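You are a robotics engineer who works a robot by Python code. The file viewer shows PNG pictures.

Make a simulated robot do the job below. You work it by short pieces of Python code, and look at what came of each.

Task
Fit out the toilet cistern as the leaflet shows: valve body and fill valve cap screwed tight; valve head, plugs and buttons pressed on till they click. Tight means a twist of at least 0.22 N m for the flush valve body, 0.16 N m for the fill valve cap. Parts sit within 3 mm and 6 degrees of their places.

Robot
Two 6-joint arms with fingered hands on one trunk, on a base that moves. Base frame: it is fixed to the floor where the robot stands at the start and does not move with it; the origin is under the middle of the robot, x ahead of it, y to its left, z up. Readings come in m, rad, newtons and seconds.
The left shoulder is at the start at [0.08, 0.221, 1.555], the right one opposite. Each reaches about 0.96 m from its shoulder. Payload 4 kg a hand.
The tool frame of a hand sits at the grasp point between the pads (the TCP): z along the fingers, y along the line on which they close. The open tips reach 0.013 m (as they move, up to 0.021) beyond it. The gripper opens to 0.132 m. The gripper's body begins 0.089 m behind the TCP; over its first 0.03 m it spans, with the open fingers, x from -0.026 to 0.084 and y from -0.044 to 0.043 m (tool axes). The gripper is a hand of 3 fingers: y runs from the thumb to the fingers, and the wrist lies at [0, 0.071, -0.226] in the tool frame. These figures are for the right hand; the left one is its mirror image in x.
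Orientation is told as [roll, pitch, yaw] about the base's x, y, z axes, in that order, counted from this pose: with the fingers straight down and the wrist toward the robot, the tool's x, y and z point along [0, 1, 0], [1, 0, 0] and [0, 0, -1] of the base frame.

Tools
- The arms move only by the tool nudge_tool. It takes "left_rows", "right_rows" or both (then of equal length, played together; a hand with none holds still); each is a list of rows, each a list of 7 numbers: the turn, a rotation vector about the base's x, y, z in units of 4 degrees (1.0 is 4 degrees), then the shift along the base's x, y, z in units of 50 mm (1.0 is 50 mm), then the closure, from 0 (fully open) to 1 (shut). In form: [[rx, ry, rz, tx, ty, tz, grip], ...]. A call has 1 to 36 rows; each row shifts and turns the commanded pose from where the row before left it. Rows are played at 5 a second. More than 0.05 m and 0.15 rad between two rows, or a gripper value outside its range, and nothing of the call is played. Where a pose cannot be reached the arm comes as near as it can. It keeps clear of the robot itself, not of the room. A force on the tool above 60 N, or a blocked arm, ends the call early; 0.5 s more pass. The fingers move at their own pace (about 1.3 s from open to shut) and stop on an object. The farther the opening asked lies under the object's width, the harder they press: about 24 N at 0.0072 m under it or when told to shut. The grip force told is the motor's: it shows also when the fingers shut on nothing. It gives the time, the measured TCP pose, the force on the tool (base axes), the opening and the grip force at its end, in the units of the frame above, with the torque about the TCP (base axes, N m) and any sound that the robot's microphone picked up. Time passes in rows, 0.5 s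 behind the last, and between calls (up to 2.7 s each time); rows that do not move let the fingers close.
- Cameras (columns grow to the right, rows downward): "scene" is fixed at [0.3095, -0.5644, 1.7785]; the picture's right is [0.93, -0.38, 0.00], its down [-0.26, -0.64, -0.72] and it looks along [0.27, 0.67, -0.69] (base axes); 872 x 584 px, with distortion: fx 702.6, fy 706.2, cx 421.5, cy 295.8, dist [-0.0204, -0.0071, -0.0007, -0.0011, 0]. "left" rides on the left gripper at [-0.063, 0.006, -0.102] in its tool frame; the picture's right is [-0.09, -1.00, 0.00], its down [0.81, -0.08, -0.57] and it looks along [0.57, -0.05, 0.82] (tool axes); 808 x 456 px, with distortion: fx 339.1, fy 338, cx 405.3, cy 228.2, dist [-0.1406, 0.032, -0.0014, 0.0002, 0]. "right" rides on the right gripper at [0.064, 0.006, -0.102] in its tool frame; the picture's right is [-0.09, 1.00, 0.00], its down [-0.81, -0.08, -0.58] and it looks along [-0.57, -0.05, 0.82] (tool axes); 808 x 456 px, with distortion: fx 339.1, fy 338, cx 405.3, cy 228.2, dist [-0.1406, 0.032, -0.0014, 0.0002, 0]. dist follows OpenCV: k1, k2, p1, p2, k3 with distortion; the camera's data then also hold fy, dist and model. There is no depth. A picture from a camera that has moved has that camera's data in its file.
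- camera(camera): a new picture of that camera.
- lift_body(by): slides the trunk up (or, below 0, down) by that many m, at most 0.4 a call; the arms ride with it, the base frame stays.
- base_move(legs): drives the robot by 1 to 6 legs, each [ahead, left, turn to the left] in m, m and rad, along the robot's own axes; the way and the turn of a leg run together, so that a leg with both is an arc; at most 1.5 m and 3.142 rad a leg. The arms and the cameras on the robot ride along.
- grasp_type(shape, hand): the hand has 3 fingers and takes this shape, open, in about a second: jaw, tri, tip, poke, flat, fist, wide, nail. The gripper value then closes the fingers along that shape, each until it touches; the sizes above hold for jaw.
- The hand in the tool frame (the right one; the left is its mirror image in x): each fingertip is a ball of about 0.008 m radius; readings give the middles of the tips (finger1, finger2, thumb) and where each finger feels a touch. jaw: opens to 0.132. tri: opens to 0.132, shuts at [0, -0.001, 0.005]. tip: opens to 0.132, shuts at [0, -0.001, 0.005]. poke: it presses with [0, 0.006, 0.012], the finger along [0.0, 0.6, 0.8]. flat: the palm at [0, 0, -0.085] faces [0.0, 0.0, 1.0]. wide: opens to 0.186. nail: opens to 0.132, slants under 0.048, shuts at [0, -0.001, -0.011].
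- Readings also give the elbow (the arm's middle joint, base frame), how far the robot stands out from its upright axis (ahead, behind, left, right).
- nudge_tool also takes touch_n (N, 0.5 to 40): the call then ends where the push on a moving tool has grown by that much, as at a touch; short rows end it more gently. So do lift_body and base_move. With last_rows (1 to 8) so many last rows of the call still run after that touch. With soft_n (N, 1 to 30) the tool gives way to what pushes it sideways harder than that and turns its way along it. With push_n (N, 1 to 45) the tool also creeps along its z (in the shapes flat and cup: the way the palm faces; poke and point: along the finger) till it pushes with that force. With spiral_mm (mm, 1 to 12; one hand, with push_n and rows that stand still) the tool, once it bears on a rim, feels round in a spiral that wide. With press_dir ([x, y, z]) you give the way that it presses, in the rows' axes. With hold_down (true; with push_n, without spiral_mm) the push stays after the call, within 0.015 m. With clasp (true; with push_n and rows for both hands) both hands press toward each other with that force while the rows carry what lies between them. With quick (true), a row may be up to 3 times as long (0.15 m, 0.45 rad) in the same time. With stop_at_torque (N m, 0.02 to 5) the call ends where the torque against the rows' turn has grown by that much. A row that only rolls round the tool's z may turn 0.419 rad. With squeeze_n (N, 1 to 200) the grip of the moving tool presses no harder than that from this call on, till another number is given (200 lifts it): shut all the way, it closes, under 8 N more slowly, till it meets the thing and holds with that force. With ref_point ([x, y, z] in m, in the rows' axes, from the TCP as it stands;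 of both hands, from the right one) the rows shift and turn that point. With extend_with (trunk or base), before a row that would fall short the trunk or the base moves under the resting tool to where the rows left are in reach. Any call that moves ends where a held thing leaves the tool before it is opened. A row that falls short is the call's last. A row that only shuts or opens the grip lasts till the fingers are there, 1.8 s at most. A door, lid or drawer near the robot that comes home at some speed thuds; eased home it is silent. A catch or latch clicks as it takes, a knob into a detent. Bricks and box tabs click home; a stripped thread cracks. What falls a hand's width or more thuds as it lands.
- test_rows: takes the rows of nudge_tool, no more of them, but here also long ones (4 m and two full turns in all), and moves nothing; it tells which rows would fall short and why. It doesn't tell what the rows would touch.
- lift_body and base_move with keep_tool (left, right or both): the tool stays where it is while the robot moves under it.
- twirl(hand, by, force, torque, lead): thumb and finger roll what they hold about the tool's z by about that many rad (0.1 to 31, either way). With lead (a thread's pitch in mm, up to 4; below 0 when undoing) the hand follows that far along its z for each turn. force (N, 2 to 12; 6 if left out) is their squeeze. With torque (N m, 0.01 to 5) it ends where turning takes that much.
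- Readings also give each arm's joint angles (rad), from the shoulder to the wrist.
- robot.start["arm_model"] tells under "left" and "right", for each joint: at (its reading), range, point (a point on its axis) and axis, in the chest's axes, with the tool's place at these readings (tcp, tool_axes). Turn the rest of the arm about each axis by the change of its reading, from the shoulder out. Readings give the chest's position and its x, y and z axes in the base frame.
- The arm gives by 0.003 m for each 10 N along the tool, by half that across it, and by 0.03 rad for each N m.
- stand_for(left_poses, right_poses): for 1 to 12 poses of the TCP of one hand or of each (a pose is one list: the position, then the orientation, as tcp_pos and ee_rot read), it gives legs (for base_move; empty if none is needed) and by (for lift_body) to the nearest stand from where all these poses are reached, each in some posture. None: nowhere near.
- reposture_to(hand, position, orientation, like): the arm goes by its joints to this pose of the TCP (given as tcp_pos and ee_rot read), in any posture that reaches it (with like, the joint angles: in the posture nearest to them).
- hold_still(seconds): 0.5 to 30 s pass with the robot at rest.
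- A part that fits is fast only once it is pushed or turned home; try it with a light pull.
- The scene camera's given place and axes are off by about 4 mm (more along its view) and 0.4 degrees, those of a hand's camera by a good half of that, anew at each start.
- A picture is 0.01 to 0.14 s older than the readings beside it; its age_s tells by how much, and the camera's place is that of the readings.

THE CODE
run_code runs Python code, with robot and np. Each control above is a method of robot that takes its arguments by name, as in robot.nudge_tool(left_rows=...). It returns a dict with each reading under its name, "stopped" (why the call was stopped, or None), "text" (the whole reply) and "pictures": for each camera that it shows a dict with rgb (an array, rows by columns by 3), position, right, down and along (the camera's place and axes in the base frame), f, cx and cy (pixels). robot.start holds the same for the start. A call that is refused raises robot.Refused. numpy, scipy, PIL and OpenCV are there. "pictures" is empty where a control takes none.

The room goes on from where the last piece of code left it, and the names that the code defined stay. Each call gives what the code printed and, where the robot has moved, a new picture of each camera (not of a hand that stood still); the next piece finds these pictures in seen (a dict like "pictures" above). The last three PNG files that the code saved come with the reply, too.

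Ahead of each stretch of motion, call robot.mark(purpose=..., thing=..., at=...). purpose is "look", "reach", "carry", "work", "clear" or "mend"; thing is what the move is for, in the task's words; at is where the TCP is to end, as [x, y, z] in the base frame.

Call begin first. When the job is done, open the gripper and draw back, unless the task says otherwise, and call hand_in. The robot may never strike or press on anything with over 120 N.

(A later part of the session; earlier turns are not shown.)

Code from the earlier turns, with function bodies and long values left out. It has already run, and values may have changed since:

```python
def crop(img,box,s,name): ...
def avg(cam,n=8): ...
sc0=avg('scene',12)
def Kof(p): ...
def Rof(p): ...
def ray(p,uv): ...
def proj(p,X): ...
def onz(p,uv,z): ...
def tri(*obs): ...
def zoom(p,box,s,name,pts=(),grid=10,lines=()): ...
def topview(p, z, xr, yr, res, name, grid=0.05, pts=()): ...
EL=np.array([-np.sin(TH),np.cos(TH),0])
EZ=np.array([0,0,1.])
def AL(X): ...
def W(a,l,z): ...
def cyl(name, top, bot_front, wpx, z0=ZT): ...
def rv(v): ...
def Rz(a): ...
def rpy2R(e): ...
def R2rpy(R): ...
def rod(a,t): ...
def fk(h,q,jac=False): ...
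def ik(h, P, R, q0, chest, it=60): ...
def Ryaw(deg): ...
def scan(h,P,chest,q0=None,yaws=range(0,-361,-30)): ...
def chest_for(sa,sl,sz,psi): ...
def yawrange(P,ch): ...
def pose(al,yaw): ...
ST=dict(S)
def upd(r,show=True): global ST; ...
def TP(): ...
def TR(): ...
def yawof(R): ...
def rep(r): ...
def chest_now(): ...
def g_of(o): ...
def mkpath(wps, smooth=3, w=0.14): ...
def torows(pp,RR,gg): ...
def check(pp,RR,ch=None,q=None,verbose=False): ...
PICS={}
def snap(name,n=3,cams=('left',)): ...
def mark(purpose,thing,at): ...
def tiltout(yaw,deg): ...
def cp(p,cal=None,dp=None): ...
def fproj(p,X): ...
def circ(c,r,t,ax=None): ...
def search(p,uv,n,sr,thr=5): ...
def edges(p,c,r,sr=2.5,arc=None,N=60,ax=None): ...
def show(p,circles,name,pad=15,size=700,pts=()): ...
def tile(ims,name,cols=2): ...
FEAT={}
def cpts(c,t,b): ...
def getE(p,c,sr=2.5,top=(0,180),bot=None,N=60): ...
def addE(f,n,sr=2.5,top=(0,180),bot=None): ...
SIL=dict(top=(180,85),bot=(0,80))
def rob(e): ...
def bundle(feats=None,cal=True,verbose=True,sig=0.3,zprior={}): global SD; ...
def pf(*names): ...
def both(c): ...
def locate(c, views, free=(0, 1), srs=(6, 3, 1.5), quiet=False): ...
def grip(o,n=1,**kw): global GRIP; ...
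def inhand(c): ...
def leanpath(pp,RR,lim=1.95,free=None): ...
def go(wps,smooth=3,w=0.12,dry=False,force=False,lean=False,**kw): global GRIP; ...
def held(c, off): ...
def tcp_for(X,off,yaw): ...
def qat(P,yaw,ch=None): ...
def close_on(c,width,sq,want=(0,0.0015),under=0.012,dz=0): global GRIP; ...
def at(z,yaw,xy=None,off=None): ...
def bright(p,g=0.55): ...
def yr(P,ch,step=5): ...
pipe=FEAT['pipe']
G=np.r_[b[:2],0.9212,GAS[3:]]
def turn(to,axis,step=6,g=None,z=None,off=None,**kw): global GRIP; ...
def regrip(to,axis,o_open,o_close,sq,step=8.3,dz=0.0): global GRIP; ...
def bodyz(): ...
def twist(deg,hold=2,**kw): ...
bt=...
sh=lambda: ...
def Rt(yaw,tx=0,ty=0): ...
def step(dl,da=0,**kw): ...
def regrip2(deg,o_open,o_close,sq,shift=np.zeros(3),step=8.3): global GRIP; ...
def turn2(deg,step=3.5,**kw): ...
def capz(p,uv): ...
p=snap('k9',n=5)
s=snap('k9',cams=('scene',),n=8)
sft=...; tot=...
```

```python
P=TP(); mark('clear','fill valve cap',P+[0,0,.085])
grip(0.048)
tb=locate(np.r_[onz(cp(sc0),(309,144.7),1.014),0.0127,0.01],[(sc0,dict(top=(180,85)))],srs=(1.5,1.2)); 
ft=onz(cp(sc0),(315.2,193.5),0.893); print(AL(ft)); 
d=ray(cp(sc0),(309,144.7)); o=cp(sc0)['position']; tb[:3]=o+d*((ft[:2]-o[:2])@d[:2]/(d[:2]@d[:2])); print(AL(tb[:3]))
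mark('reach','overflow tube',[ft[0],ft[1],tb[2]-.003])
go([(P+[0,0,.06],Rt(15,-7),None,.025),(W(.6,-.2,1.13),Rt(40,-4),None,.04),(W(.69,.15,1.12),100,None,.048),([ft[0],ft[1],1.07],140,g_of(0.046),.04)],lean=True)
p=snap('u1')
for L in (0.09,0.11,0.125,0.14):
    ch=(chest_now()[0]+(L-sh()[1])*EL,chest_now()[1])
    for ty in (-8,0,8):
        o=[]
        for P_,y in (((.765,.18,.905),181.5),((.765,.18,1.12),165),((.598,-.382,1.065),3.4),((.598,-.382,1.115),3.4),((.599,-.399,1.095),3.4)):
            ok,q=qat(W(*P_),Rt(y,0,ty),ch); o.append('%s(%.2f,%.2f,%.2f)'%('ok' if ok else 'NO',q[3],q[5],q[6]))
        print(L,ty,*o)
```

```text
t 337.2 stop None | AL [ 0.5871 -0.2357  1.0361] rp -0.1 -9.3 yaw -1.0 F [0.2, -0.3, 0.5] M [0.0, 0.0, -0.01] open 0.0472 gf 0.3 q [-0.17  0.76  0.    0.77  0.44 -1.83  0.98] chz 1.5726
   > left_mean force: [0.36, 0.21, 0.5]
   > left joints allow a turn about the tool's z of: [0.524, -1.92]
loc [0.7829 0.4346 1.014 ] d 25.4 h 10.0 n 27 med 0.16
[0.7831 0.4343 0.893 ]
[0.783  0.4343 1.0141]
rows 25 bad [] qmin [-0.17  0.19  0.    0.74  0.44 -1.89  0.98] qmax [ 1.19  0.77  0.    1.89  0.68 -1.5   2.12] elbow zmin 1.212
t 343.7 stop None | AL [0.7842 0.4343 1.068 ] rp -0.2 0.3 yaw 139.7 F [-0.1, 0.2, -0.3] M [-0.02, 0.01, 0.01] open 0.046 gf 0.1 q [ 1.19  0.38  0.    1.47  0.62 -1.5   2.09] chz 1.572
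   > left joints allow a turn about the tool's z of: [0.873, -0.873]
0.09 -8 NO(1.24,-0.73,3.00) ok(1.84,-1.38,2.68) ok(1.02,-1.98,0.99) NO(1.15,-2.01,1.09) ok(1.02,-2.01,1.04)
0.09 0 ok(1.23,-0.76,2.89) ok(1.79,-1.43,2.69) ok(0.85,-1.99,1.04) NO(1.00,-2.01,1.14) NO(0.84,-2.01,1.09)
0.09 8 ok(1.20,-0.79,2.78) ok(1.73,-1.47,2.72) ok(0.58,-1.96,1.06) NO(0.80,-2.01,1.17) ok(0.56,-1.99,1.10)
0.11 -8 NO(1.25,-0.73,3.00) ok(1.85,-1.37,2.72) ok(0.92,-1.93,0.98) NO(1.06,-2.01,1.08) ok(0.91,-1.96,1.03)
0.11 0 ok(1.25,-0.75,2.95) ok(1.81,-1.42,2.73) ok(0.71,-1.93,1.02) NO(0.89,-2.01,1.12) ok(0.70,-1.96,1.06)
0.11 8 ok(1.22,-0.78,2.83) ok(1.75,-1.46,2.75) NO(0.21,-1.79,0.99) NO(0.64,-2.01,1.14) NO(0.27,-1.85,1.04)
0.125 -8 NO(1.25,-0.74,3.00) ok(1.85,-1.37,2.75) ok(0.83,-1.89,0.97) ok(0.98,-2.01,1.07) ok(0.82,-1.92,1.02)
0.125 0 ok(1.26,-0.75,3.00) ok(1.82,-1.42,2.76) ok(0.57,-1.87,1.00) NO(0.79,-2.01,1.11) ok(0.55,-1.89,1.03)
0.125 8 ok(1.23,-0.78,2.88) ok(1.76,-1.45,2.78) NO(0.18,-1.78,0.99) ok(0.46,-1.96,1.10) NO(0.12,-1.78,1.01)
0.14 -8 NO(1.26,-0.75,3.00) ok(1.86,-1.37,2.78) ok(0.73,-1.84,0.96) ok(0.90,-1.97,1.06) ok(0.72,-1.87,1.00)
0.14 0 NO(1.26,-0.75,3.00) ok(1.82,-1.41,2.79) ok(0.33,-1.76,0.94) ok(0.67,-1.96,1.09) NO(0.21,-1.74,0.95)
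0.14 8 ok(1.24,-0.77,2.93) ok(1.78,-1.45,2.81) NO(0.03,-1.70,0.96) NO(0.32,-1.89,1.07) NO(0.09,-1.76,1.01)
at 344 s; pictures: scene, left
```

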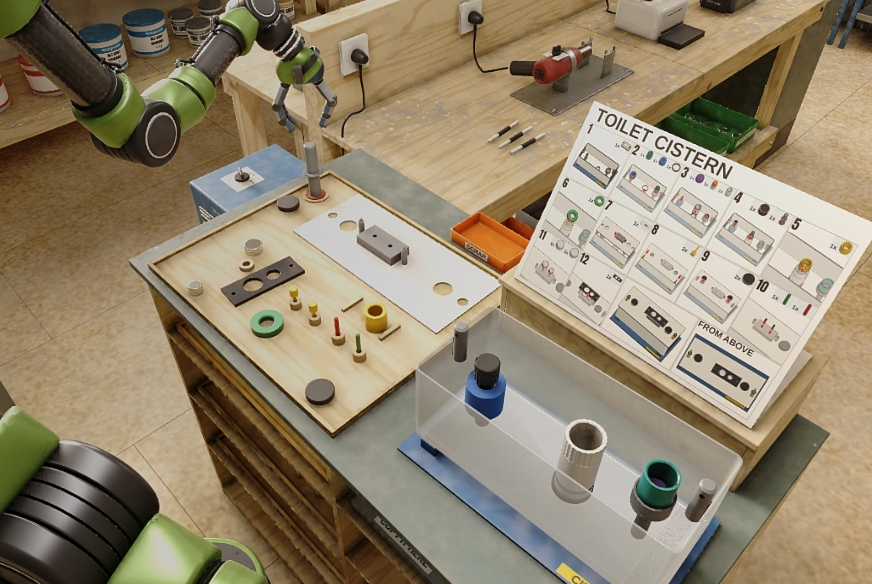

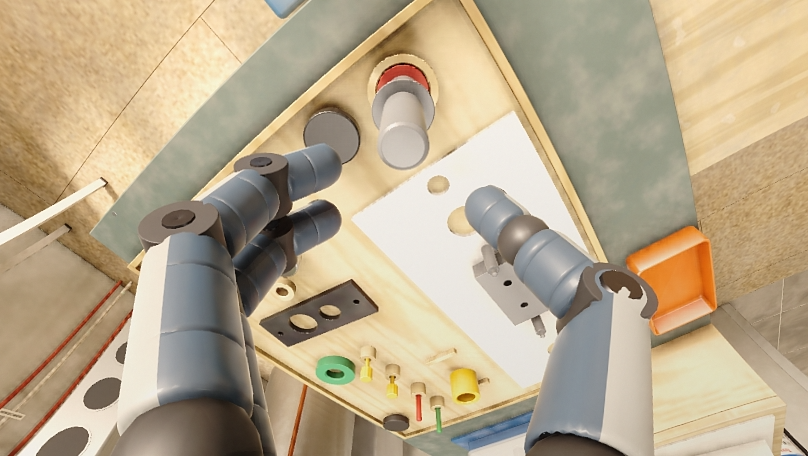

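```python
X,e=tri((cp(p),(403.5,148)),(cp(sc0),(309,144.7))); print(AL(X),e)
TUB=locate(np.r_[X,0.0127,0.06],[(p,dict(top=(180,88))),(sc0,dict(top=(180,85)))],free=(0,1,2,3),srs=(2,1.5,1.2))
COL=locate(np.r_[TUB[:2],0.95,0.019,0.003],[(p,dict(top=None,bot=(0,85))),(sc0,dict(top=None,bot=(0,85)))],free=(2,3),srs=(4,2,1.5))
SEAL=locate(np.r_[TUB[:2],0.893,0.0195,0.003],[(p,dict(top=(0,70))),(sc0,dict(top=(0,85)))],free=(2,3),srs=(3,2,1.5))
tile([show(p,[TUB,both(COL)[1],SEAL],None,size=600),show(sc0,[TUB,both(COL)[1],SEAL],None,size=600)],'a.png')
T=tcp_for(TUB,np.array([0.0005,0.002,0]),140)
go([([T[0],T[1],TUB[2]+.02],140,None,.02),([T[0],T[1],TUB[2]-0.003],140,None,.01)],smooth=2)
p=snap('u2'); c=locate(TUB,[(p,dict(top=(180,88)))],srs=(4,2,1.5)); print(inhand(c))
```

```text
[0.784  0.4349 1.0134] [array([-1.1,  0. ]), array([ 0.3, -0. ])]
loc [0.7847 0.4356 1.0129] d 25.7 h 60.0 n 55 med 0.09
loc [0.7847 0.4356 0.9515] d 40.7 h 3.0 n 52 med 0.22
loc [0.7847 0.4356 0.8896] d 39.7 h 3.0 n 51 med 0.23
rows 6 bad [] qmin [ 1.18  0.38  0.    1.29  0.61 -1.49  2.01] qmax [ 1.19  0.38  0.    1.46  0.62 -1.36  2.09] elbow zmin 1.238
t 345.5 stop None | AL [0.7864 0.4362 1.0104] rp 0.3 -0.2 yaw 140.2 F [0.8, -0.1, 0.0] M [0.03, 0.0, 0.02] open 0.046 gf 0.0 q [ 1.19  0.38  0.    1.31  0.62 -1.37  2.01] chz 1.572
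   > left joints allow a turn about the tool's z of: [1.396, -0.873]
loc [0.7861 0.4366 1.0129] d 25.7 h 60.0 n 29 med 0.12
[-0.      0.0005 -0.0025]
at 346 s; pictures: scene, left, a.png
```

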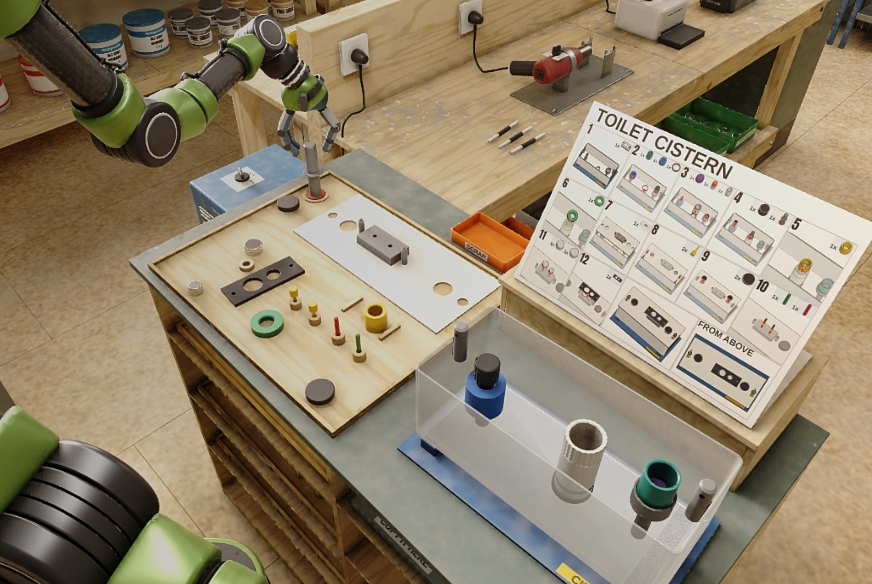

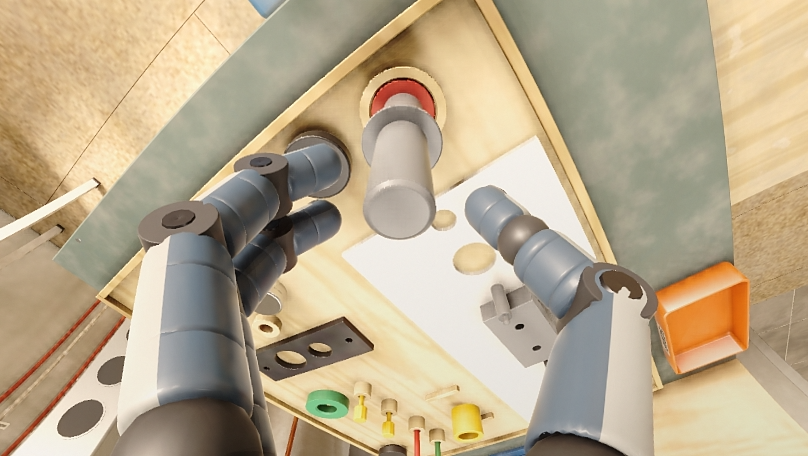

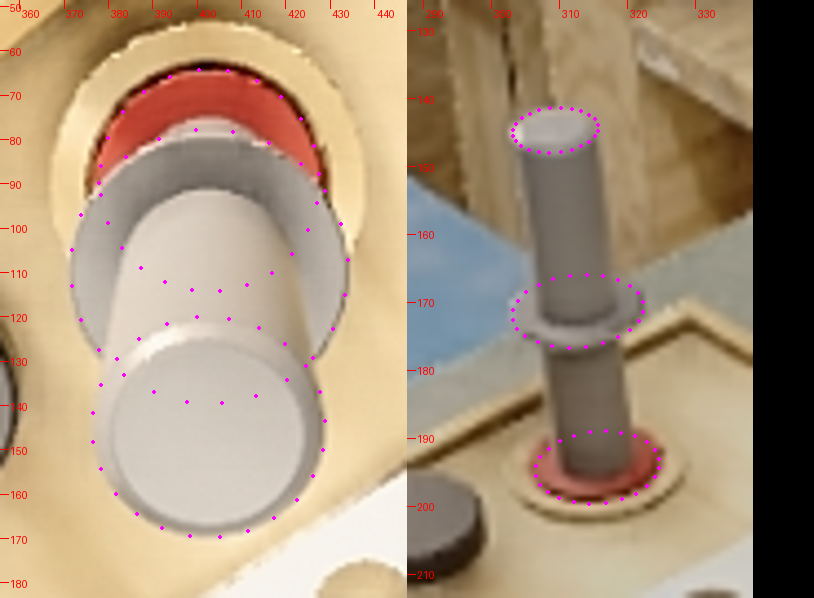

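```python
close_on(c,0.0257,18,want=(0.0005,0.0022),under=0.016)
p=snap('u3'); c=locate(c,[(p,dict(top=(180,60)))],srs=(4,2,1.5)); OFF=inhand(c); print(OFF)
for L in (0.10,0.11,0.12):
  for tz in (1.572,1.585):
    ch=(np.r_[(chest_now()[0]+(L-sh()[1])*EL)[:2],tz],chest_now()[1])
    for tx in (0,-6):
        o=[]
        for P_,y in (((.765,.18,.905),181.5),((.598,-.382,1.065),3.4),((.598,-.382,1.108),3.4),((.599,-.399,1.085),3.4),((.599,-.399,1.115),3.4)):
            ok,q=qat(W(*P_),Rt(y,tx,0),ch); o.append('%s(%.2f,%.2f,%.2f)'%('ok' if ok else 'NO',q[3],q[5],q[6]))
        print(L,tz,tx,*o)
```

```text
t 347.1 stop None | AL [0.7877 0.4346 1.0117] rp 0.3 -0.3 yaw 140.2 F [0.2, -0.6, -0.8] M [-0.01, 0.02, -0.02] open 0.0207 gf 14.9 q [ 1.18  0.38  0.    1.3   0.62 -1.36  2.02] chz 1.572
   > left_touch: [[-0.0081, 0.0122, 0.0048], [0.0099, 0.0127, 0.0047], [0.0009, -0.0118, 0.0024]]
   > left joints allow a turn about the tool's z of: [1.396, -0.873]
loc [0.785  0.4345 1.0129] d 25.7 h 60.0 n 20 med 0.33
[ 0.0018  0.002  -0.0012]
0.1 1.572 0 ok(1.24,-0.75,2.92) ok(0.78,-1.96,1.03) NO(0.93,-2.01,1.12) ok(0.74,-1.96,1.06) NO(0.84,-2.01,1.11)
0.1 1.572 -6 ok(1.17,-0.85,2.95) ok(0.92,-1.96,1.07) NO(1.04,-2.01,1.14) ok(0.88,-1.96,1.09) NO(0.97,-2.01,1.14)
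0.1 1.585 0 ok(1.19,-0.71,2.91) ok(0.73,-1.93,1.01) NO(0.89,-2.01,1.09) ok(0.68,-1.93,1.03) NO(0.80,-2.01,1.09)
0.1 1.585 -6 ok(1.11,-0.80,2.95) ok(0.88,-1.92,1.05) NO(1.01,-2.01,1.11) ok(0.84,-1.93,1.07) ok(0.93,-2.00,1.12)
0.11 1.572 0 ok(1.25,-0.75,2.95) ok(0.71,-1.93,1.02) NO(0.87,-2.01,1.11) ok(0.66,-1.93,1.04) NO(0.77,-2.01,1.10)
0.11 1.572 -6 ok(1.17,-0.85,2.98) ok(0.86,-1.93,1.06) NO(0.99,-2.01,1.13) ok(0.82,-1.93,1.08) ok(0.91,-2.01,1.13)
0.11 1.585 0 ok(1.19,-0.71,2.95) ok(0.65,-1.89,1.00) NO(0.83,-2.01,1.09) ok(0.59,-1.88,1.01) ok(0.73,-1.98,1.08)
0.11 1.585 -6 ok(1.12,-0.80,2.97) ok(0.81,-1.89,1.04) ok(0.96,-2.01,1.11) ok(0.77,-1.89,1.06) ok(0.87,-1.98,1.11)
0.12 1.572 0 ok(1.25,-0.75,2.99) ok(0.63,-1.89,1.01) NO(0.80,-2.01,1.10) ok(0.55,-1.88,1.02) ok(0.69,-1.97,1.09)
0.12 1.572 -6 NO(1.18,-0.85,3.00) ok(0.80,-1.90,1.06) NO(0.93,-2.01,1.13) ok(0.74,-1.90,1.07) ok(0.84,-1.98,1.12)
0.12 1.585 0 ok(1.20,-0.71,2.98) ok(0.55,-1.84,0.98) ok(0.76,-1.98,1.07) ok(0.46,-1.82,0.98) ok(0.64,-1.94,1.06)
0.12 1.585 -6 ok(1.12,-0.80,3.00) ok(0.74,-1.86,1.03) ok(0.90,-1.98,1.11) ok(0.69,-1.86,1.05) ok(0.80,-1.94,1.10)
at 347 s; pictures: scene, left
```

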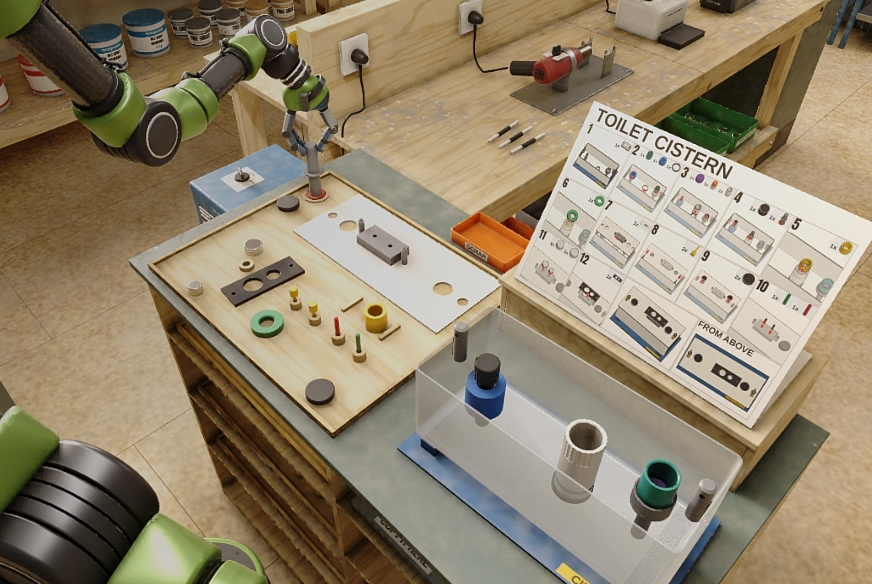

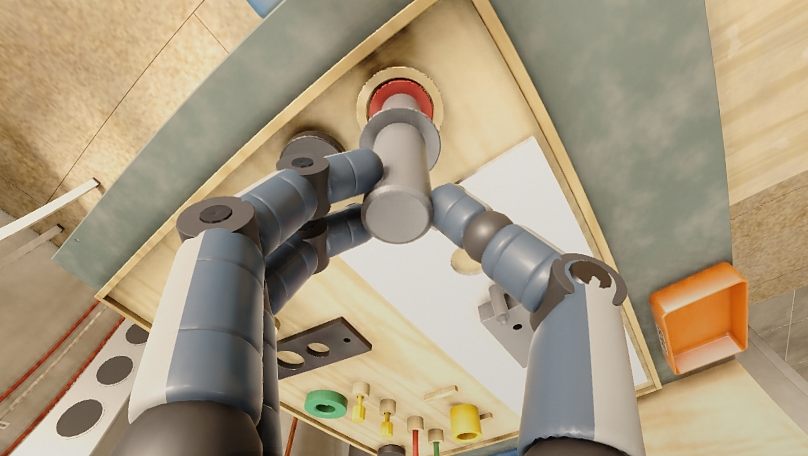

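```python
P=TP(); T=tcp_for(bt,OFF,70)
mark('carry','overflow tube into the valve body',[T[0],T[1],1.052])
go([(P+[0,0,.025],None,None,.01),(W(.75,.41,1.12),135,None,.035)])
step(0.118-sh()[1])
go([(W(.68,.05,1.225),110,None,.045),(W(.615,-.25,1.23),85,None,.048),([T[0],T[1],1.22],70,None,.04),([T[0],T[1],1.18],70,None,.02)],lean=True)
p=snap('u4',n=4); s=snap('u4',cams=('scene',),n=6)
tile([zoom(bright(p,.8),(330,30,480,260),3,None,grid=20),zoom(bright(s,.8),(550,365,640,465),7,None)],'a.png')
```

```text
rows 8 bad [] qmin [ 1.17  0.33  0.    1.29  0.61 -1.68  2.02] qmax [ 1.18  0.38  0.    1.7   0.64 -1.36  2.15] elbow zmin 1.229
t 349.3 stop None | AL [0.7488 0.4094 1.1198] rp -0.2 0.3 yaw 135.1 F [-0.5, -1.1, -0.5] M [0.0, -0.02, 0.02] open 0.02 gf 18.5 q [ 1.18  0.32  0.    1.71  0.64 -1.68  2.15] chz 1.572
   > left_touch: [[-0.0081, 0.0113, 0.0048], [0.0096, 0.0118, 0.0049], [0.0003, -0.0108, 0.0031]]
   > left joints allow a turn about the tool's z of: [0.524, -0.873]
t 351.6 stop None | AL [0.747  0.2504 1.1191] rp -0.1 0.3 yaw 135.1 F [0.1, 0.1, -0.7] M [-0.03, -0.01, 0.0] open 0.0206 gf 18.0 q [ 1.18  0.32  0.    1.71  0.64 -1.68  2.15] chz 1.5724
   > left_touch: [[-0.0084, 0.0119, 0.0057], [0.009, 0.012, 0.0045], [0.0005, -0.0108, 0.0032]]
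base [0.0428 0.0205 0.    ] -0.406 shoulder [0.2547 0.1203 1.5724]
lean [0, 0, 0, 0, 0, 0, 2, 4, 2, 0, 0, 0, 0, 0, 0, 0, 0, 0, 0, 0, 0]
rows 20 bad [] qmin [-0.11  0.24  0.    1.34  0.58 -1.95  2.16] qmax [ 1.17  0.67  0.    2.16  0.71 -1.59  2.47] elbow zmin 1.218
t 356.9 stop None | AL [ 0.6015 -0.4005  1.18  ] rp -0.2 -0.2 yaw 70.1 F [-0.5, 0.0, 0.0] M [-0.01, -0.01, -0.03] open 0.0197 gf 17.7 q [-0.1   0.64  0.    1.38  0.58 -1.6   2.25] chz 1.5729
   > left_touch: [[-0.0081, 0.0115, 0.0039], [0.0096, 0.0121, 0.0048], [0.0009, -0.0107, 0.0035]]
   > left joints allow a turn about the tool's z of: [0.873, -0.698]
at 357 s; pictures: scene, right, left, a.png
```

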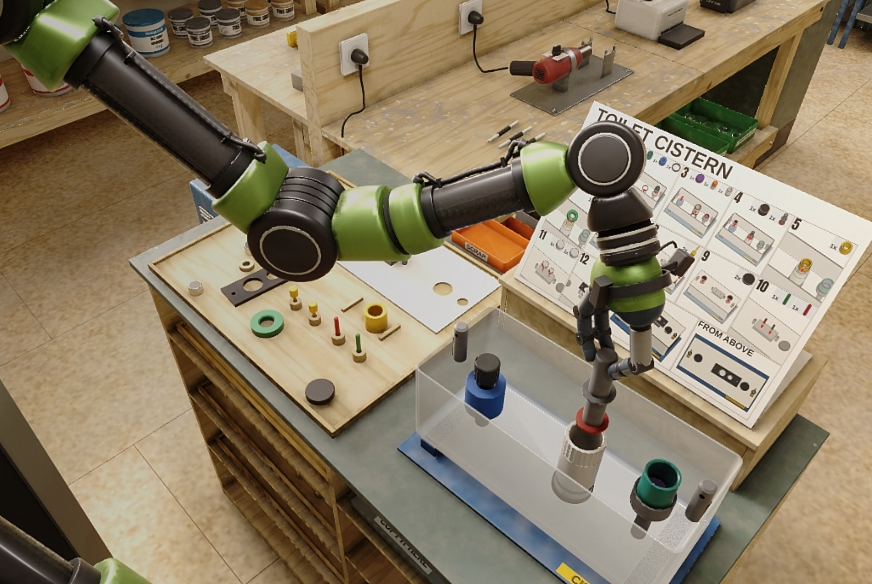

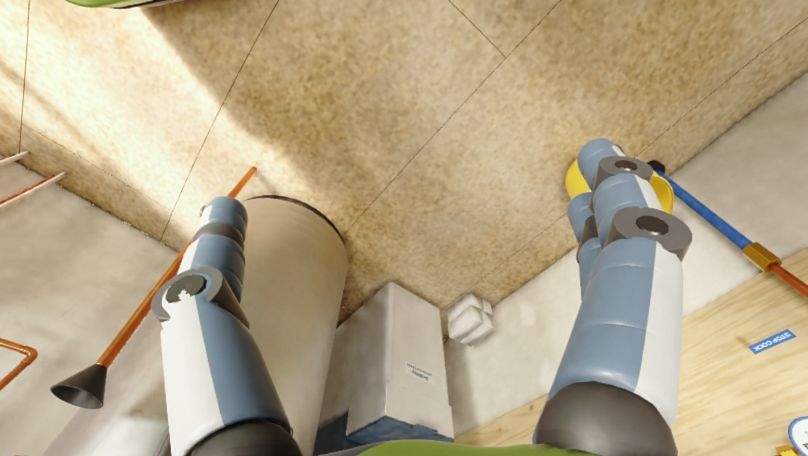

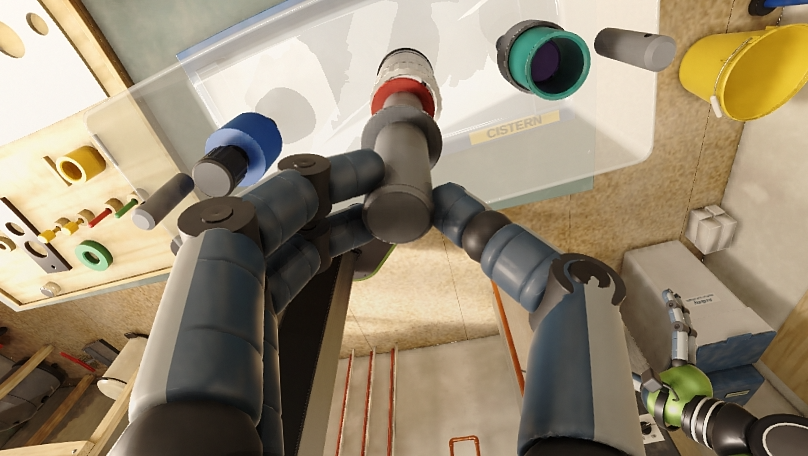

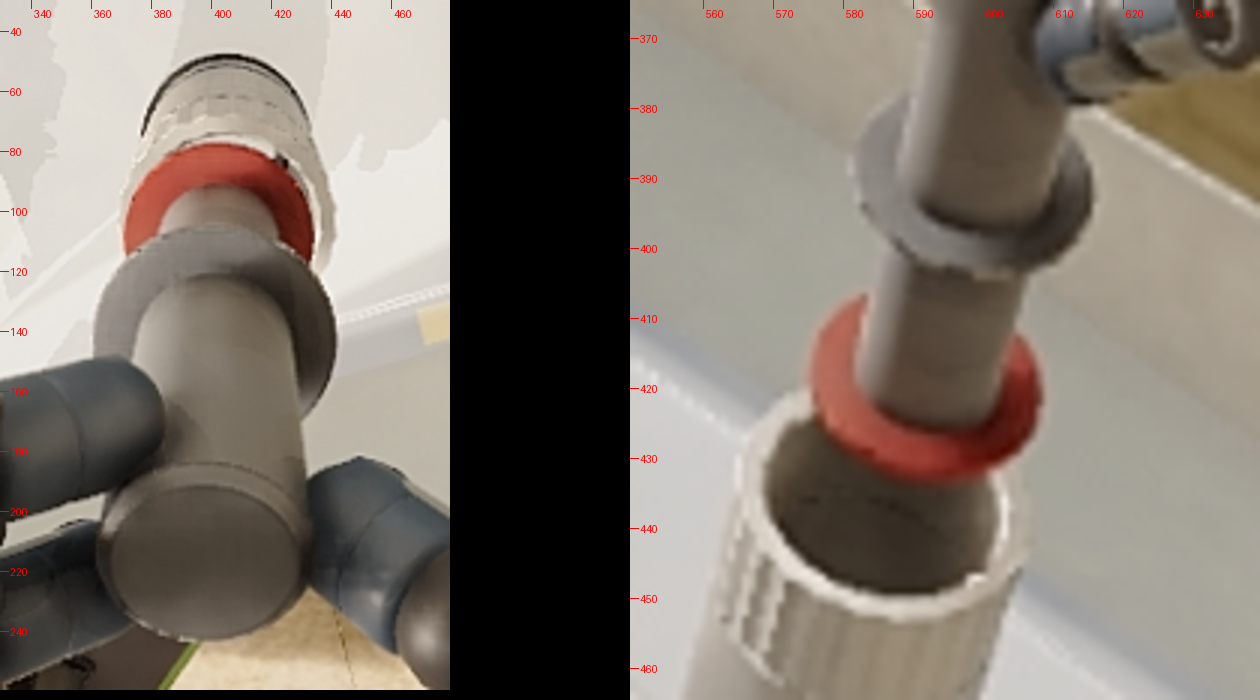

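```python
dz=TP()[2]-PICS['u3']['tcp'][2]; top=held(TUB,OFF)
sl=np.r_[top[:2],0.889+dz,0.020,0]
sh_=locate(sl,[(p,dict(top=(0,85)))],srs=(3,2,1.5))
ss_=locate(sl,[(s,dict(top=(0,85)))],srs=(3,2,1.5))
ms=locate(bt,[(s,dict(top=(0,110)))],srs=(1.5,1.2))
mh=locate(np.r_[bt[:3],0.0266,0],[(p,dict(top=(0,90)))],srs=(3,2,1.5))
gh=locate(G,[(p,dict(top=None,bot=(0,70)))],srs=(3,1.5))
print(AL(top[:3]))
tile([show(p,[sh_,mh],None,size=600),show(s,[ss_,ms],None,size=600)],'a.png')
```

```text
loc [ 0.5996 -0.3967  1.0573] d 40.0 h 0.0 n 18 med 0.63
loc [ 0.5984 -0.3973  1.0573] d 40.0 h 0.0 n 15 med 0.24
loc [ 0.599  -0.399   1.0304] d 43.1 h 10.0 n 36 med 0.13
loc [ 0.5986 -0.3991  1.0304] d 53.2 h 0.0 n 26 med 0.40
loc [ 0.5985 -0.3982  0.9212] d 57.7 h 7.6 n 23 med 0.07
[ 0.6005 -0.3979  1.1812]
at 357 s; pictures: a.png
```

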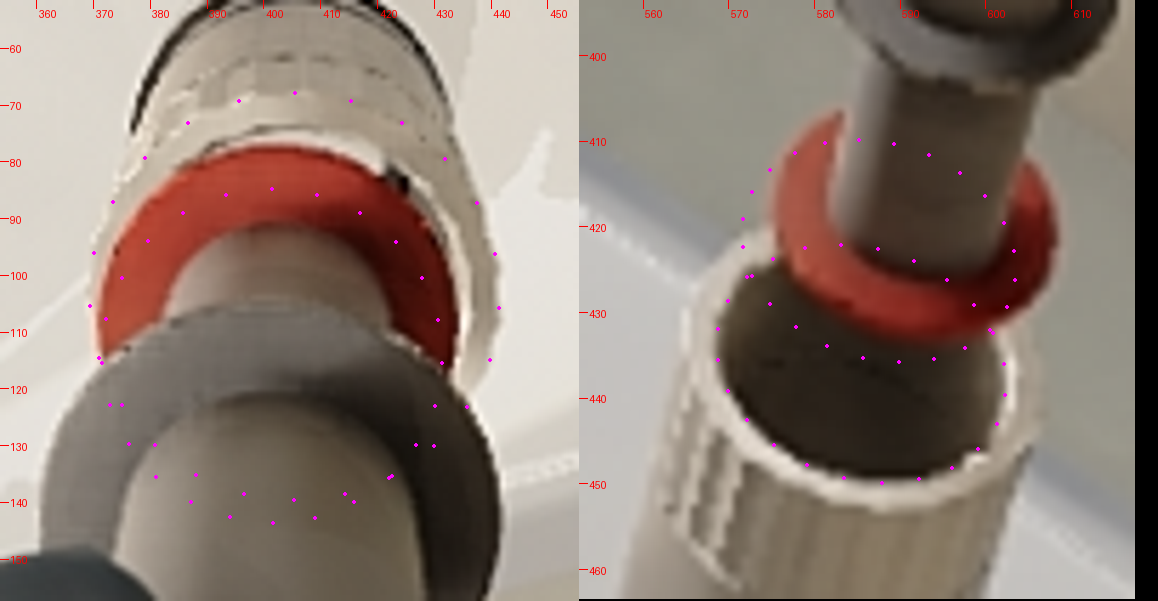

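```python
z0=sl[2]
sh_=locate(np.r_[onz(cp(p),(403,106.5),z0+.002),0.020,0],[(p,dict(top=(0,85)))],srs=(3,2,1.5),free=(0,1,3))
ss_=locate(np.r_[onz(cp(s),(592,420),z0),0.020,0],[(s,dict(top=(0,85)))],srs=(2,1.5),free=(0,1,3))
th=locate(np.r_[onz(cp(p),(397,215),top[2]),TUB[3:]],[(bright(p,.7),dict(top=(180,70)))],srs=(2,1.5))
ch_=locate(np.r_[onz(cp(p),(401,143),COL[2]+dz),COL[3:]],[(p,dict(top=(0,85)))],srs=(3,2,1.5))
cs_=locate(np.r_[onz(cp(s),(598.5,391),COL[2]+dz),COL[3:]],[(s,dict(top=None,bot=(0,85)))],srs=(2,1.5))
tile([show(p,[sh_,th,ch_],None,size=600),show(s,[ss_,ms,both(cs_)[1]],None,size=600)],'a.png')
```

```text
loc [ 0.6036 -0.3987  1.0593] d 41.7 h 0.0 n 27 med 0.12
loc [ 0.6064 -0.3979  1.0573] d 41.3 h 0.0 n 28 med 0.18
loc [ 0.5993 -0.3969  1.1812] d 25.7 h 60.0 n 22 med 0.17
loc [ 0.6027 -0.3984  1.1198] d 40.7 h 3.0 n 26 med 0.20
loc [ 0.6032 -0.3976  1.1198] d 40.7 h 3.0 n 28 med 0.39
at 357 s; pictures: a.png
```

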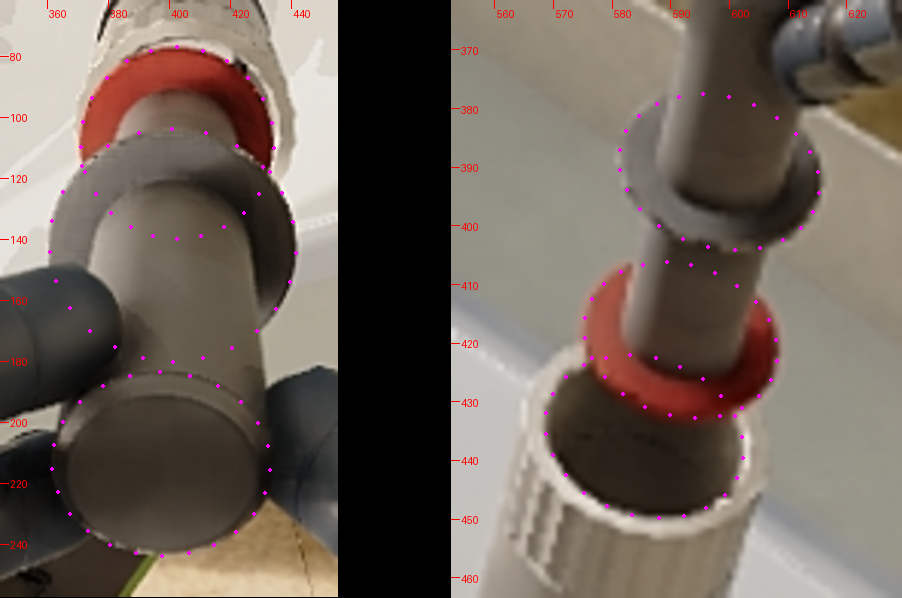

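```python
def align(ptop,pbot,target_bot):
    # hand pose that makes the held axis vertical with its foot at target_bot
    a=np.array(ptop[:3])-np.array(pbot[:3]); a/=np.linalg.norm(a); v=np.cross(a,EZ); Q=rv(v/np.linalg.norm(v)*np.arcsin(np.linalg.norm(v)))
    return np.array(target_bot[:3])+Q@(TP()-np.array(pbot[:3])),Q@TR()
foot=np.r_[(sh_[:2]+ss_[:2])/2,z0+0.001]; OFT=inhand(foot)
Pn,Rn=align(th,foot,[bt[0],bt[1],1.039])
go([(Pn,Rn,None,.008)],smooth=2)
p=snap('u5',n=4); s=snap('u5',cams=('scene',),n=6)
f0=np.r_[TP()+TR()@OFT,0.0207,0]
sh_=locate(f0+[0,0,.001,0,0],[(p,dict(top=(0,85)))],srs=(3,2,1.5))
ss_=locate(f0,[(s,dict(top=(0,85)))],srs=(2,1.5))
mh=locate(np.r_[bt[:3],0.0266,0],[(p,dict(top=(0,90)))],srs=(3,2,1.5))
gh=locate(G,[(p,dict(top=None,bot=(0,70)))],srs=(3,1.5))
tile([show(p,[sh_,mh],None,size=600),show(s,[ss_,ms],None,size=600)],'a.png')
```

```text
rows 4 bad [] qmin [-0.1   0.65  0.    1.27  0.58 -1.59  2.23] qmax [-0.09  0.66  0.    1.35  0.61 -1.57  2.24] elbow zmin 1.297
t 358.2 stop None | AL [ 0.6009 -0.4021  1.1611] rp 2.8 0.2 yaw 70.1 F [0.7, 0.3, -0.3] M [0.01, 0.04, -0.04] open 0.0197 gf 18.1 q [-0.09  0.65  0.    1.29  0.61 -1.58  2.24] chz 1.5729
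   > left_touch: [[-0.0082, 0.0109, 0.0041], [0.0091, 0.0122, 0.0061], [0.0008, -0.0106, 0.0035]]
   > left joints allow a turn about the tool's z of: [0.873, -0.698]
loc [ 0.5984 -0.3999  1.0404] d 41.4 h 0.0 n 26 med 0.15
loc [ 0.6002 -0.3983  1.0394] d 41.4 h 0.0 n 25 med 0.36
loc [ 0.5993 -0.4005  1.0304] d 53.2 h 0.0 n 29 med 0.45
loc [ 0.5988 -0.3997  0.9212] d 57.7 h 7.6 n 23 med 0.08
at 358 s; pictures: scene, left, a.png
```

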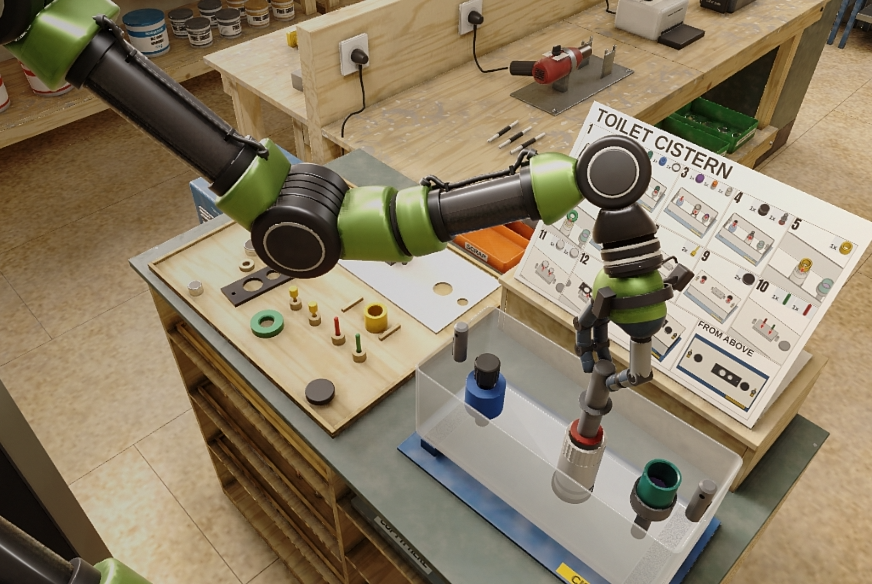

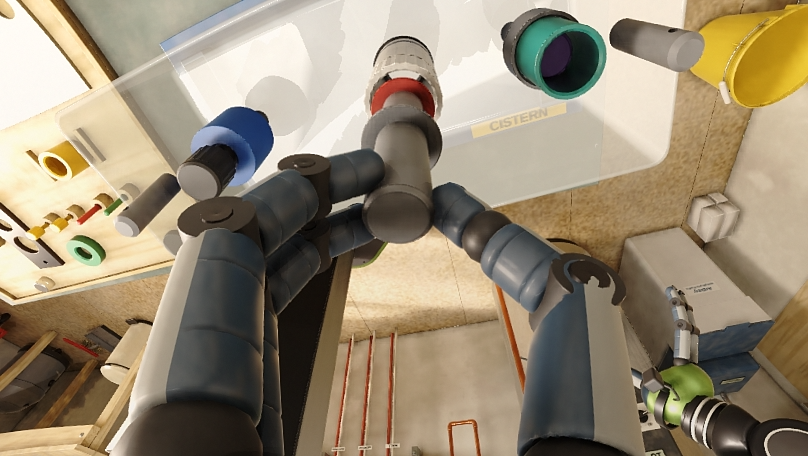

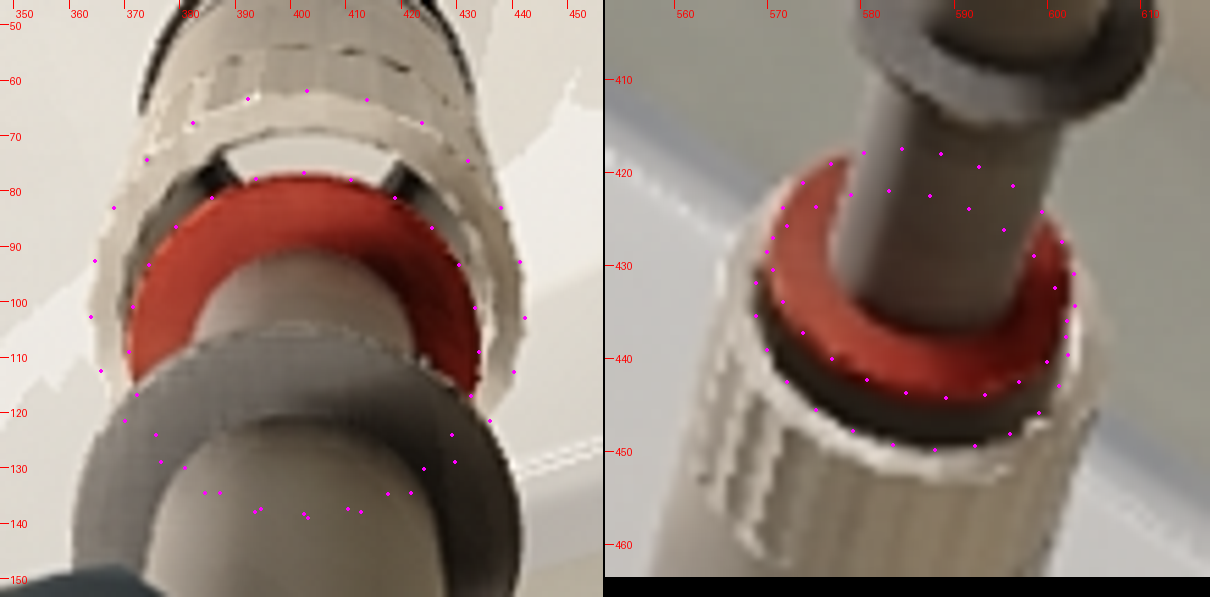

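```python
P=TP()-0.0006*EL
go([([P[0],P[1],1.157],None,None,.004),([P[0],P[1],1.14],None,None,.003),([P[0],P[1],1.06],None,None,.005),([P[0],P[1],1.043],None,None,.003)],smooth=1,touch_n=3)
p=snap('u6')
```

```text
rows 29 bad [] qmin [-0.09  0.62  0.    0.98  0.61 -1.57  2.04] qmax [-0.09  0.66  0.    1.27  0.64 -1.31  2.23] elbow zmin 1.291
t 364.5 stop stopped in row 29 (left hand): the force on the tool changed by as much as was asked; the commanded pose now lies on the row's line, as far along as the tool got | AL [ 0.6002 -0.4027  1.051 ] rp 2.8 0.2 yaw 70.2 F [0.8, 0.0, 1.9] M [0.03, -0.02, -0.02] open 0.0195 gf 18.0 q [-0.09  0.61  0.    1.04  0.63 -1.34  2.07] chz 1.5729
   > left_touch: [[-0.0076, 0.0105, 0.005], [0.0092, 0.0124, 0.0037], [0.0004, -0.0112, 0.0035]]
   > left joints allow a turn about the tool's z of: [0.873, -0.698]
   > stopped in row 29 (left hand): the force on the tool changed by as much as was asked; the commanded pose now lies on the row's line, as far along as the tool got
at 364 s; pictures: scene, left
```

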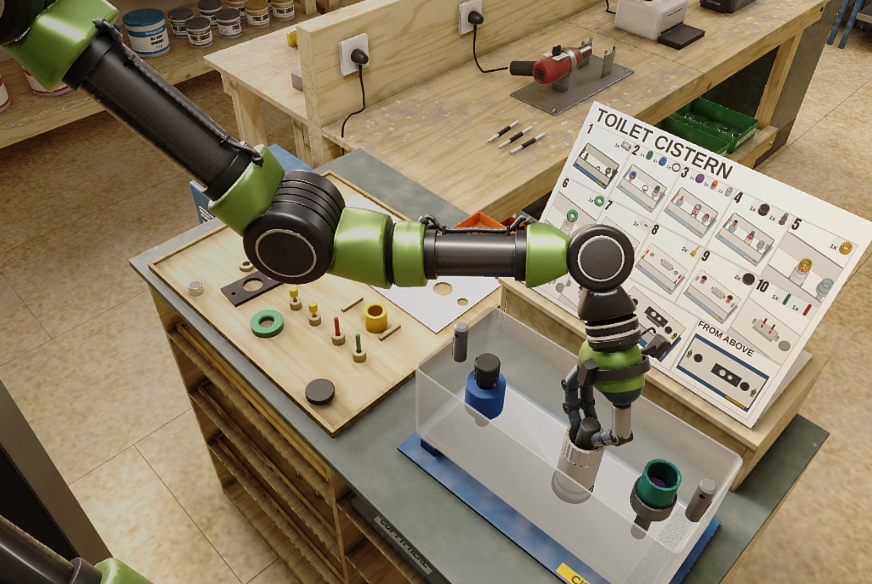

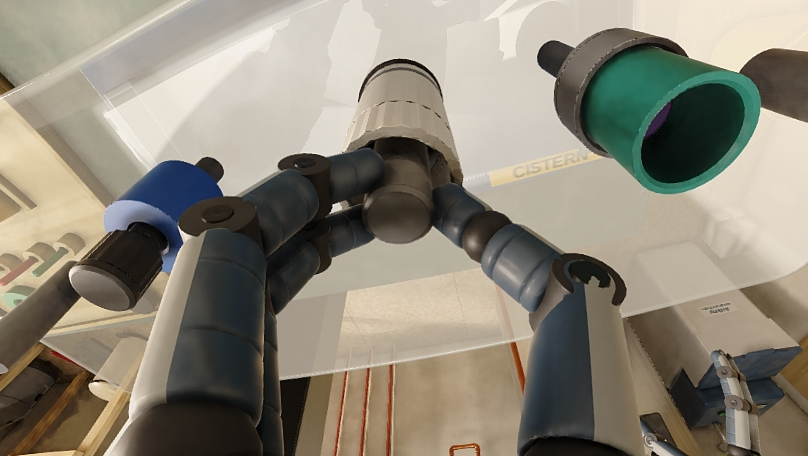

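```python
P=TP(); mark('clear','overflow tube',P+[0,0,.065])
grip(0.04)
go([(P+[0,0,.02],None,None,.015),(P+[0,0,.065],70,None,.025)],smooth=2)
p7=snap('u7',n=4); s7=snap('u7',cams=('scene',),n=6)
hd=FEAT['head']; mark('reach','yellow valve head',[hd[0],hd[1],0.924])
go([(W(.6,-.2,1.12),85,None,.048),(W(.615,-.03,1.08),105,None,.048),([hd[0],hd[1],0.975],110,g_of(0.056),.04)],lean=True)
p=snap('h1')
HD=locate(np.r_[hd[:3],0.019,0.035],[(p,SIL),(PICS['b6_scene'],SIL),(PICS['a2'],SIL)],free=(0,1,2,3,4),srs=(4,2,1.5))
tile([show(p,both(HD),None,size=600,pad=25),zoom(bright(p7,.8),(340,50,470,200),4.2,None,grid=20),zoom(PICS['a5'],(630,30,808,215),3.3,None,grid=20),zoom(PICS['b3'],(240,0,420,110),3.3,None,grid=20)],'a.png')
```

```text
t 366.0 stop None | AL [ 0.6003 -0.4029  1.0509] rp 2.8 0.2 yaw 70.1 F [-0.6, -0.9, 0.2] M [0.03, -0.02, 0.05] open 0.0393 gf 0.1 q [-0.09  0.61  0.    1.04  0.63 -1.34  2.07] chz 1.5729
   > left_mean force: [-0.18, 0.07, 0.22]
   > left joints allow a turn about the tool's z of: [0.873, -0.698]
rows 5 bad [] qmin [-0.1   0.6   0.    1.01  0.59 -1.46  2.06] qmax [-0.09  0.62  0.    1.23  0.64 -1.33  2.16] elbow zmin 1.287
t 367.5 stop None | AL [ 0.601  -0.4034  1.1163] rp -0.1 0.2 yaw 70.1 F [-1.0, -0.7, -0.2] M [0.02, 0.0, 0.02] open 0.0397 gf 0.1 q [-0.1   0.6   0.    1.26  0.59 -1.46  2.16] chz 1.5729
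   > left joints allow a turn about the tool's z of: [1.571, -0.698]
rows 14 bad [] qmin [-0.1  -0.11  0.    1.23  0.58 -1.65  1.93] qmax [ 0.77  0.61  0.    2.02  0.65 -1.44  2.27] elbow zmin 1.196
t 371.5 stop None | AL [0.6193 0.0465 0.9746] rp -0.3 0.0 yaw 109.8 F [0.0, -1.0, -0.5] M [-0.01, -0.01, -0.02] open 0.0548 gf 0.1 q [ 0.77 -0.12  0.    1.81  0.65 -1.44  1.92] chz 1.5733
   > left joints allow a turn about the tool's z of: [0.873, -0.873]
loc [0.62   0.046  0.9261] d 40.0 h 38.7 n 141 med 0.26
at 371 s; pictures: scene, left, a.png
```

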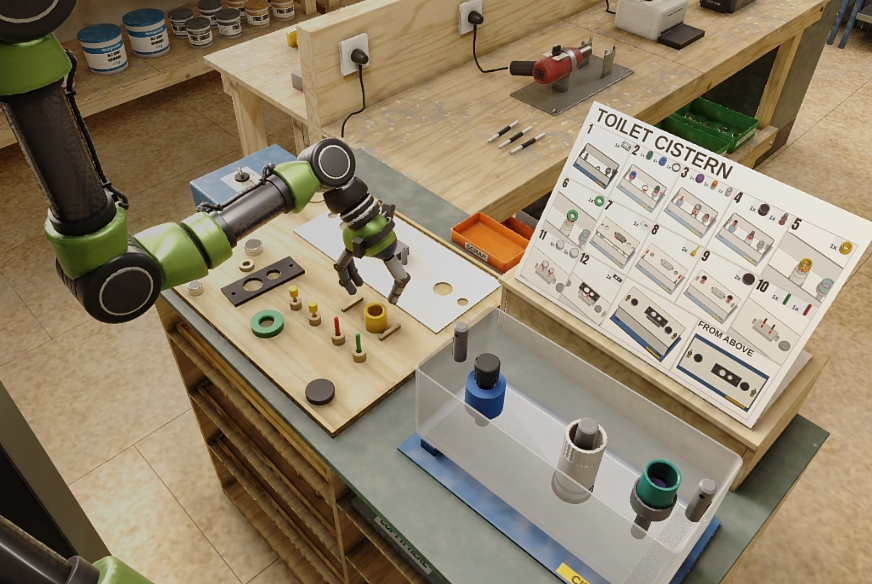

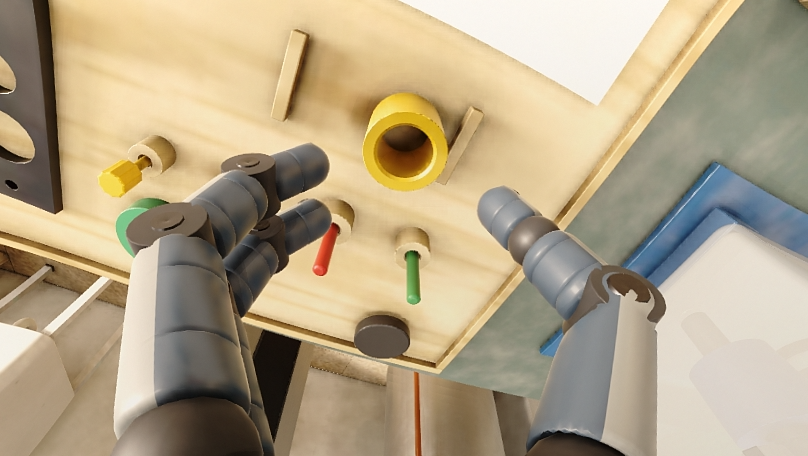

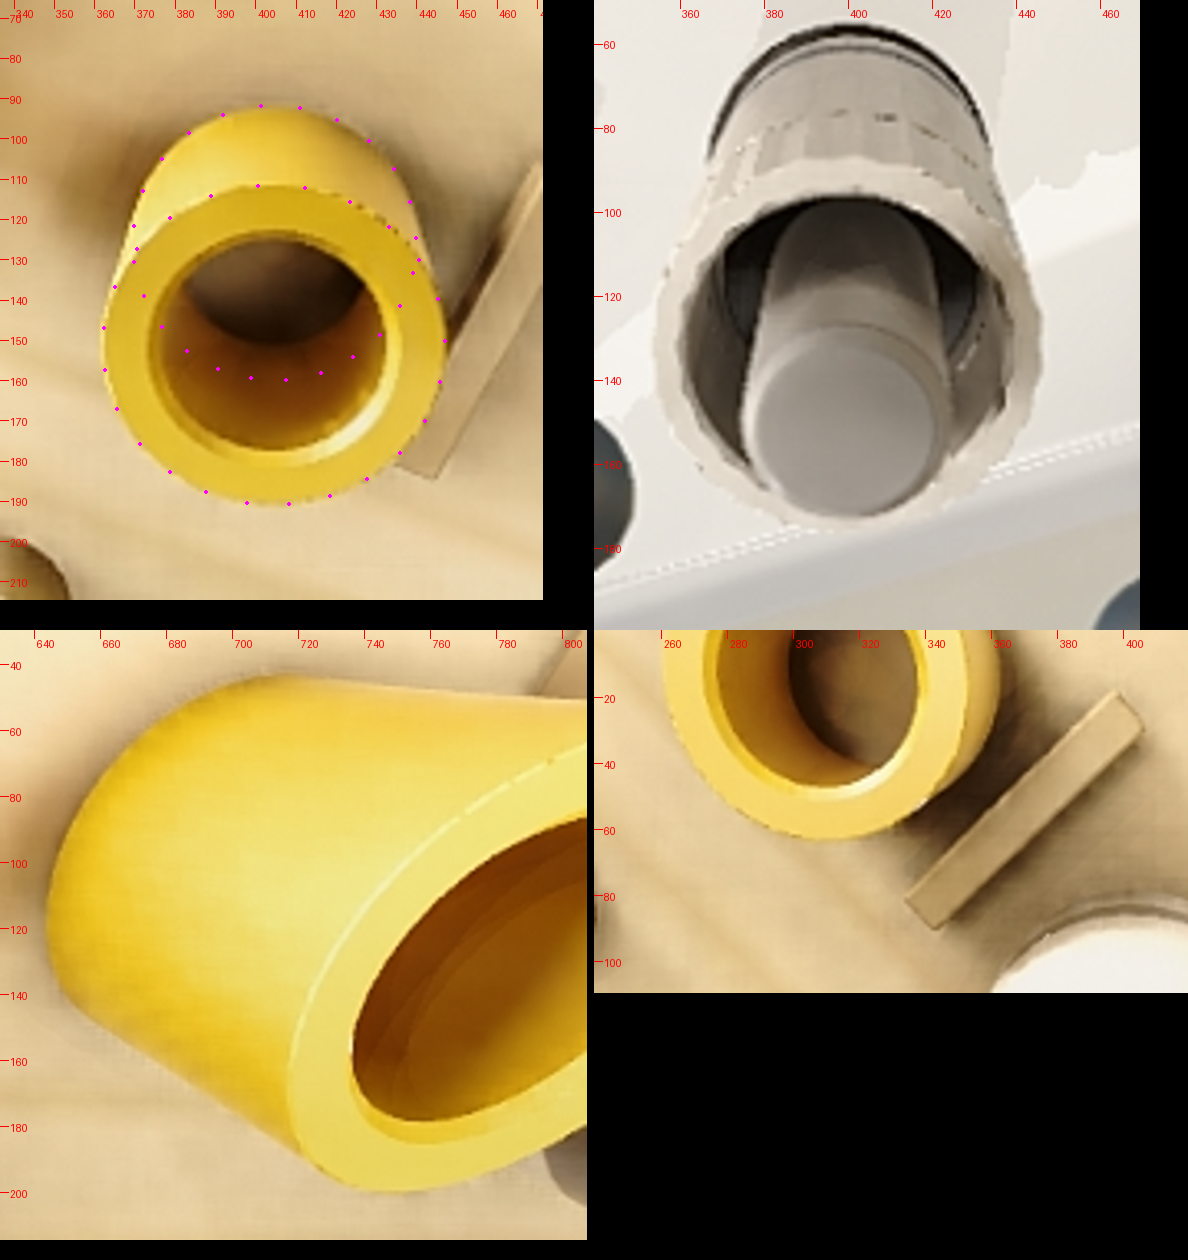

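```python
tt=locate(np.r_[bt[:2],1.052,TUB[3:]],[(p7,dict(top=(180,85))),(s7,dict(top=(180,85)))],free=(0,1,2),srs=(2,1.5))
c=locate(HD,[(p,SIL)],srs=(2,1.5)); T=tcp_for(c,np.array([0.0007,0.0018,0]),110)
go([([T[0],T[1],0.945],110,None,.018),([T[0],T[1],c[2]],110,None,.009)],smooth=2)
p=snap('h2'); c=locate(c,[(p,dict(top=(180,88),bot=(0,70)))],srs=(4,2,1.5)); print(inhand(c))
```

```text
loc [ 0.5987 -0.3994  1.0517] d 25.7 h 60.0 n 42 med 0.30
loc [0.62   0.046  0.9261] d 40.0 h 38.7 n 54 med 0.18
rows 5 bad [] qmin [ 0.77 -0.11  0.    1.64  0.65 -1.44  1.84] qmax [ 0.77 -0.1   0.    1.8   0.67 -1.32  1.92] elbow zmin 1.197
t 373.0 stop None | AL [0.6208 0.0431 0.9279] rp 0.3 -0.2 yaw 110.2 F [0.1, 0.3, -0.1] M [0.03, 0.0, 0.05] open 0.0548 gf 0.1 q [ 0.77 -0.1   0.    1.66  0.67 -1.33  1.85] chz 1.5733
   > left joints allow a turn about the tool's z of: [1.047, -0.873]
loc [0.6215 0.0462 0.9261] d 40.0 h 38.7 n 51 med 0.24
[-0.0018  0.0026  0.0018]
at 373 s; pictures: scene, left
```

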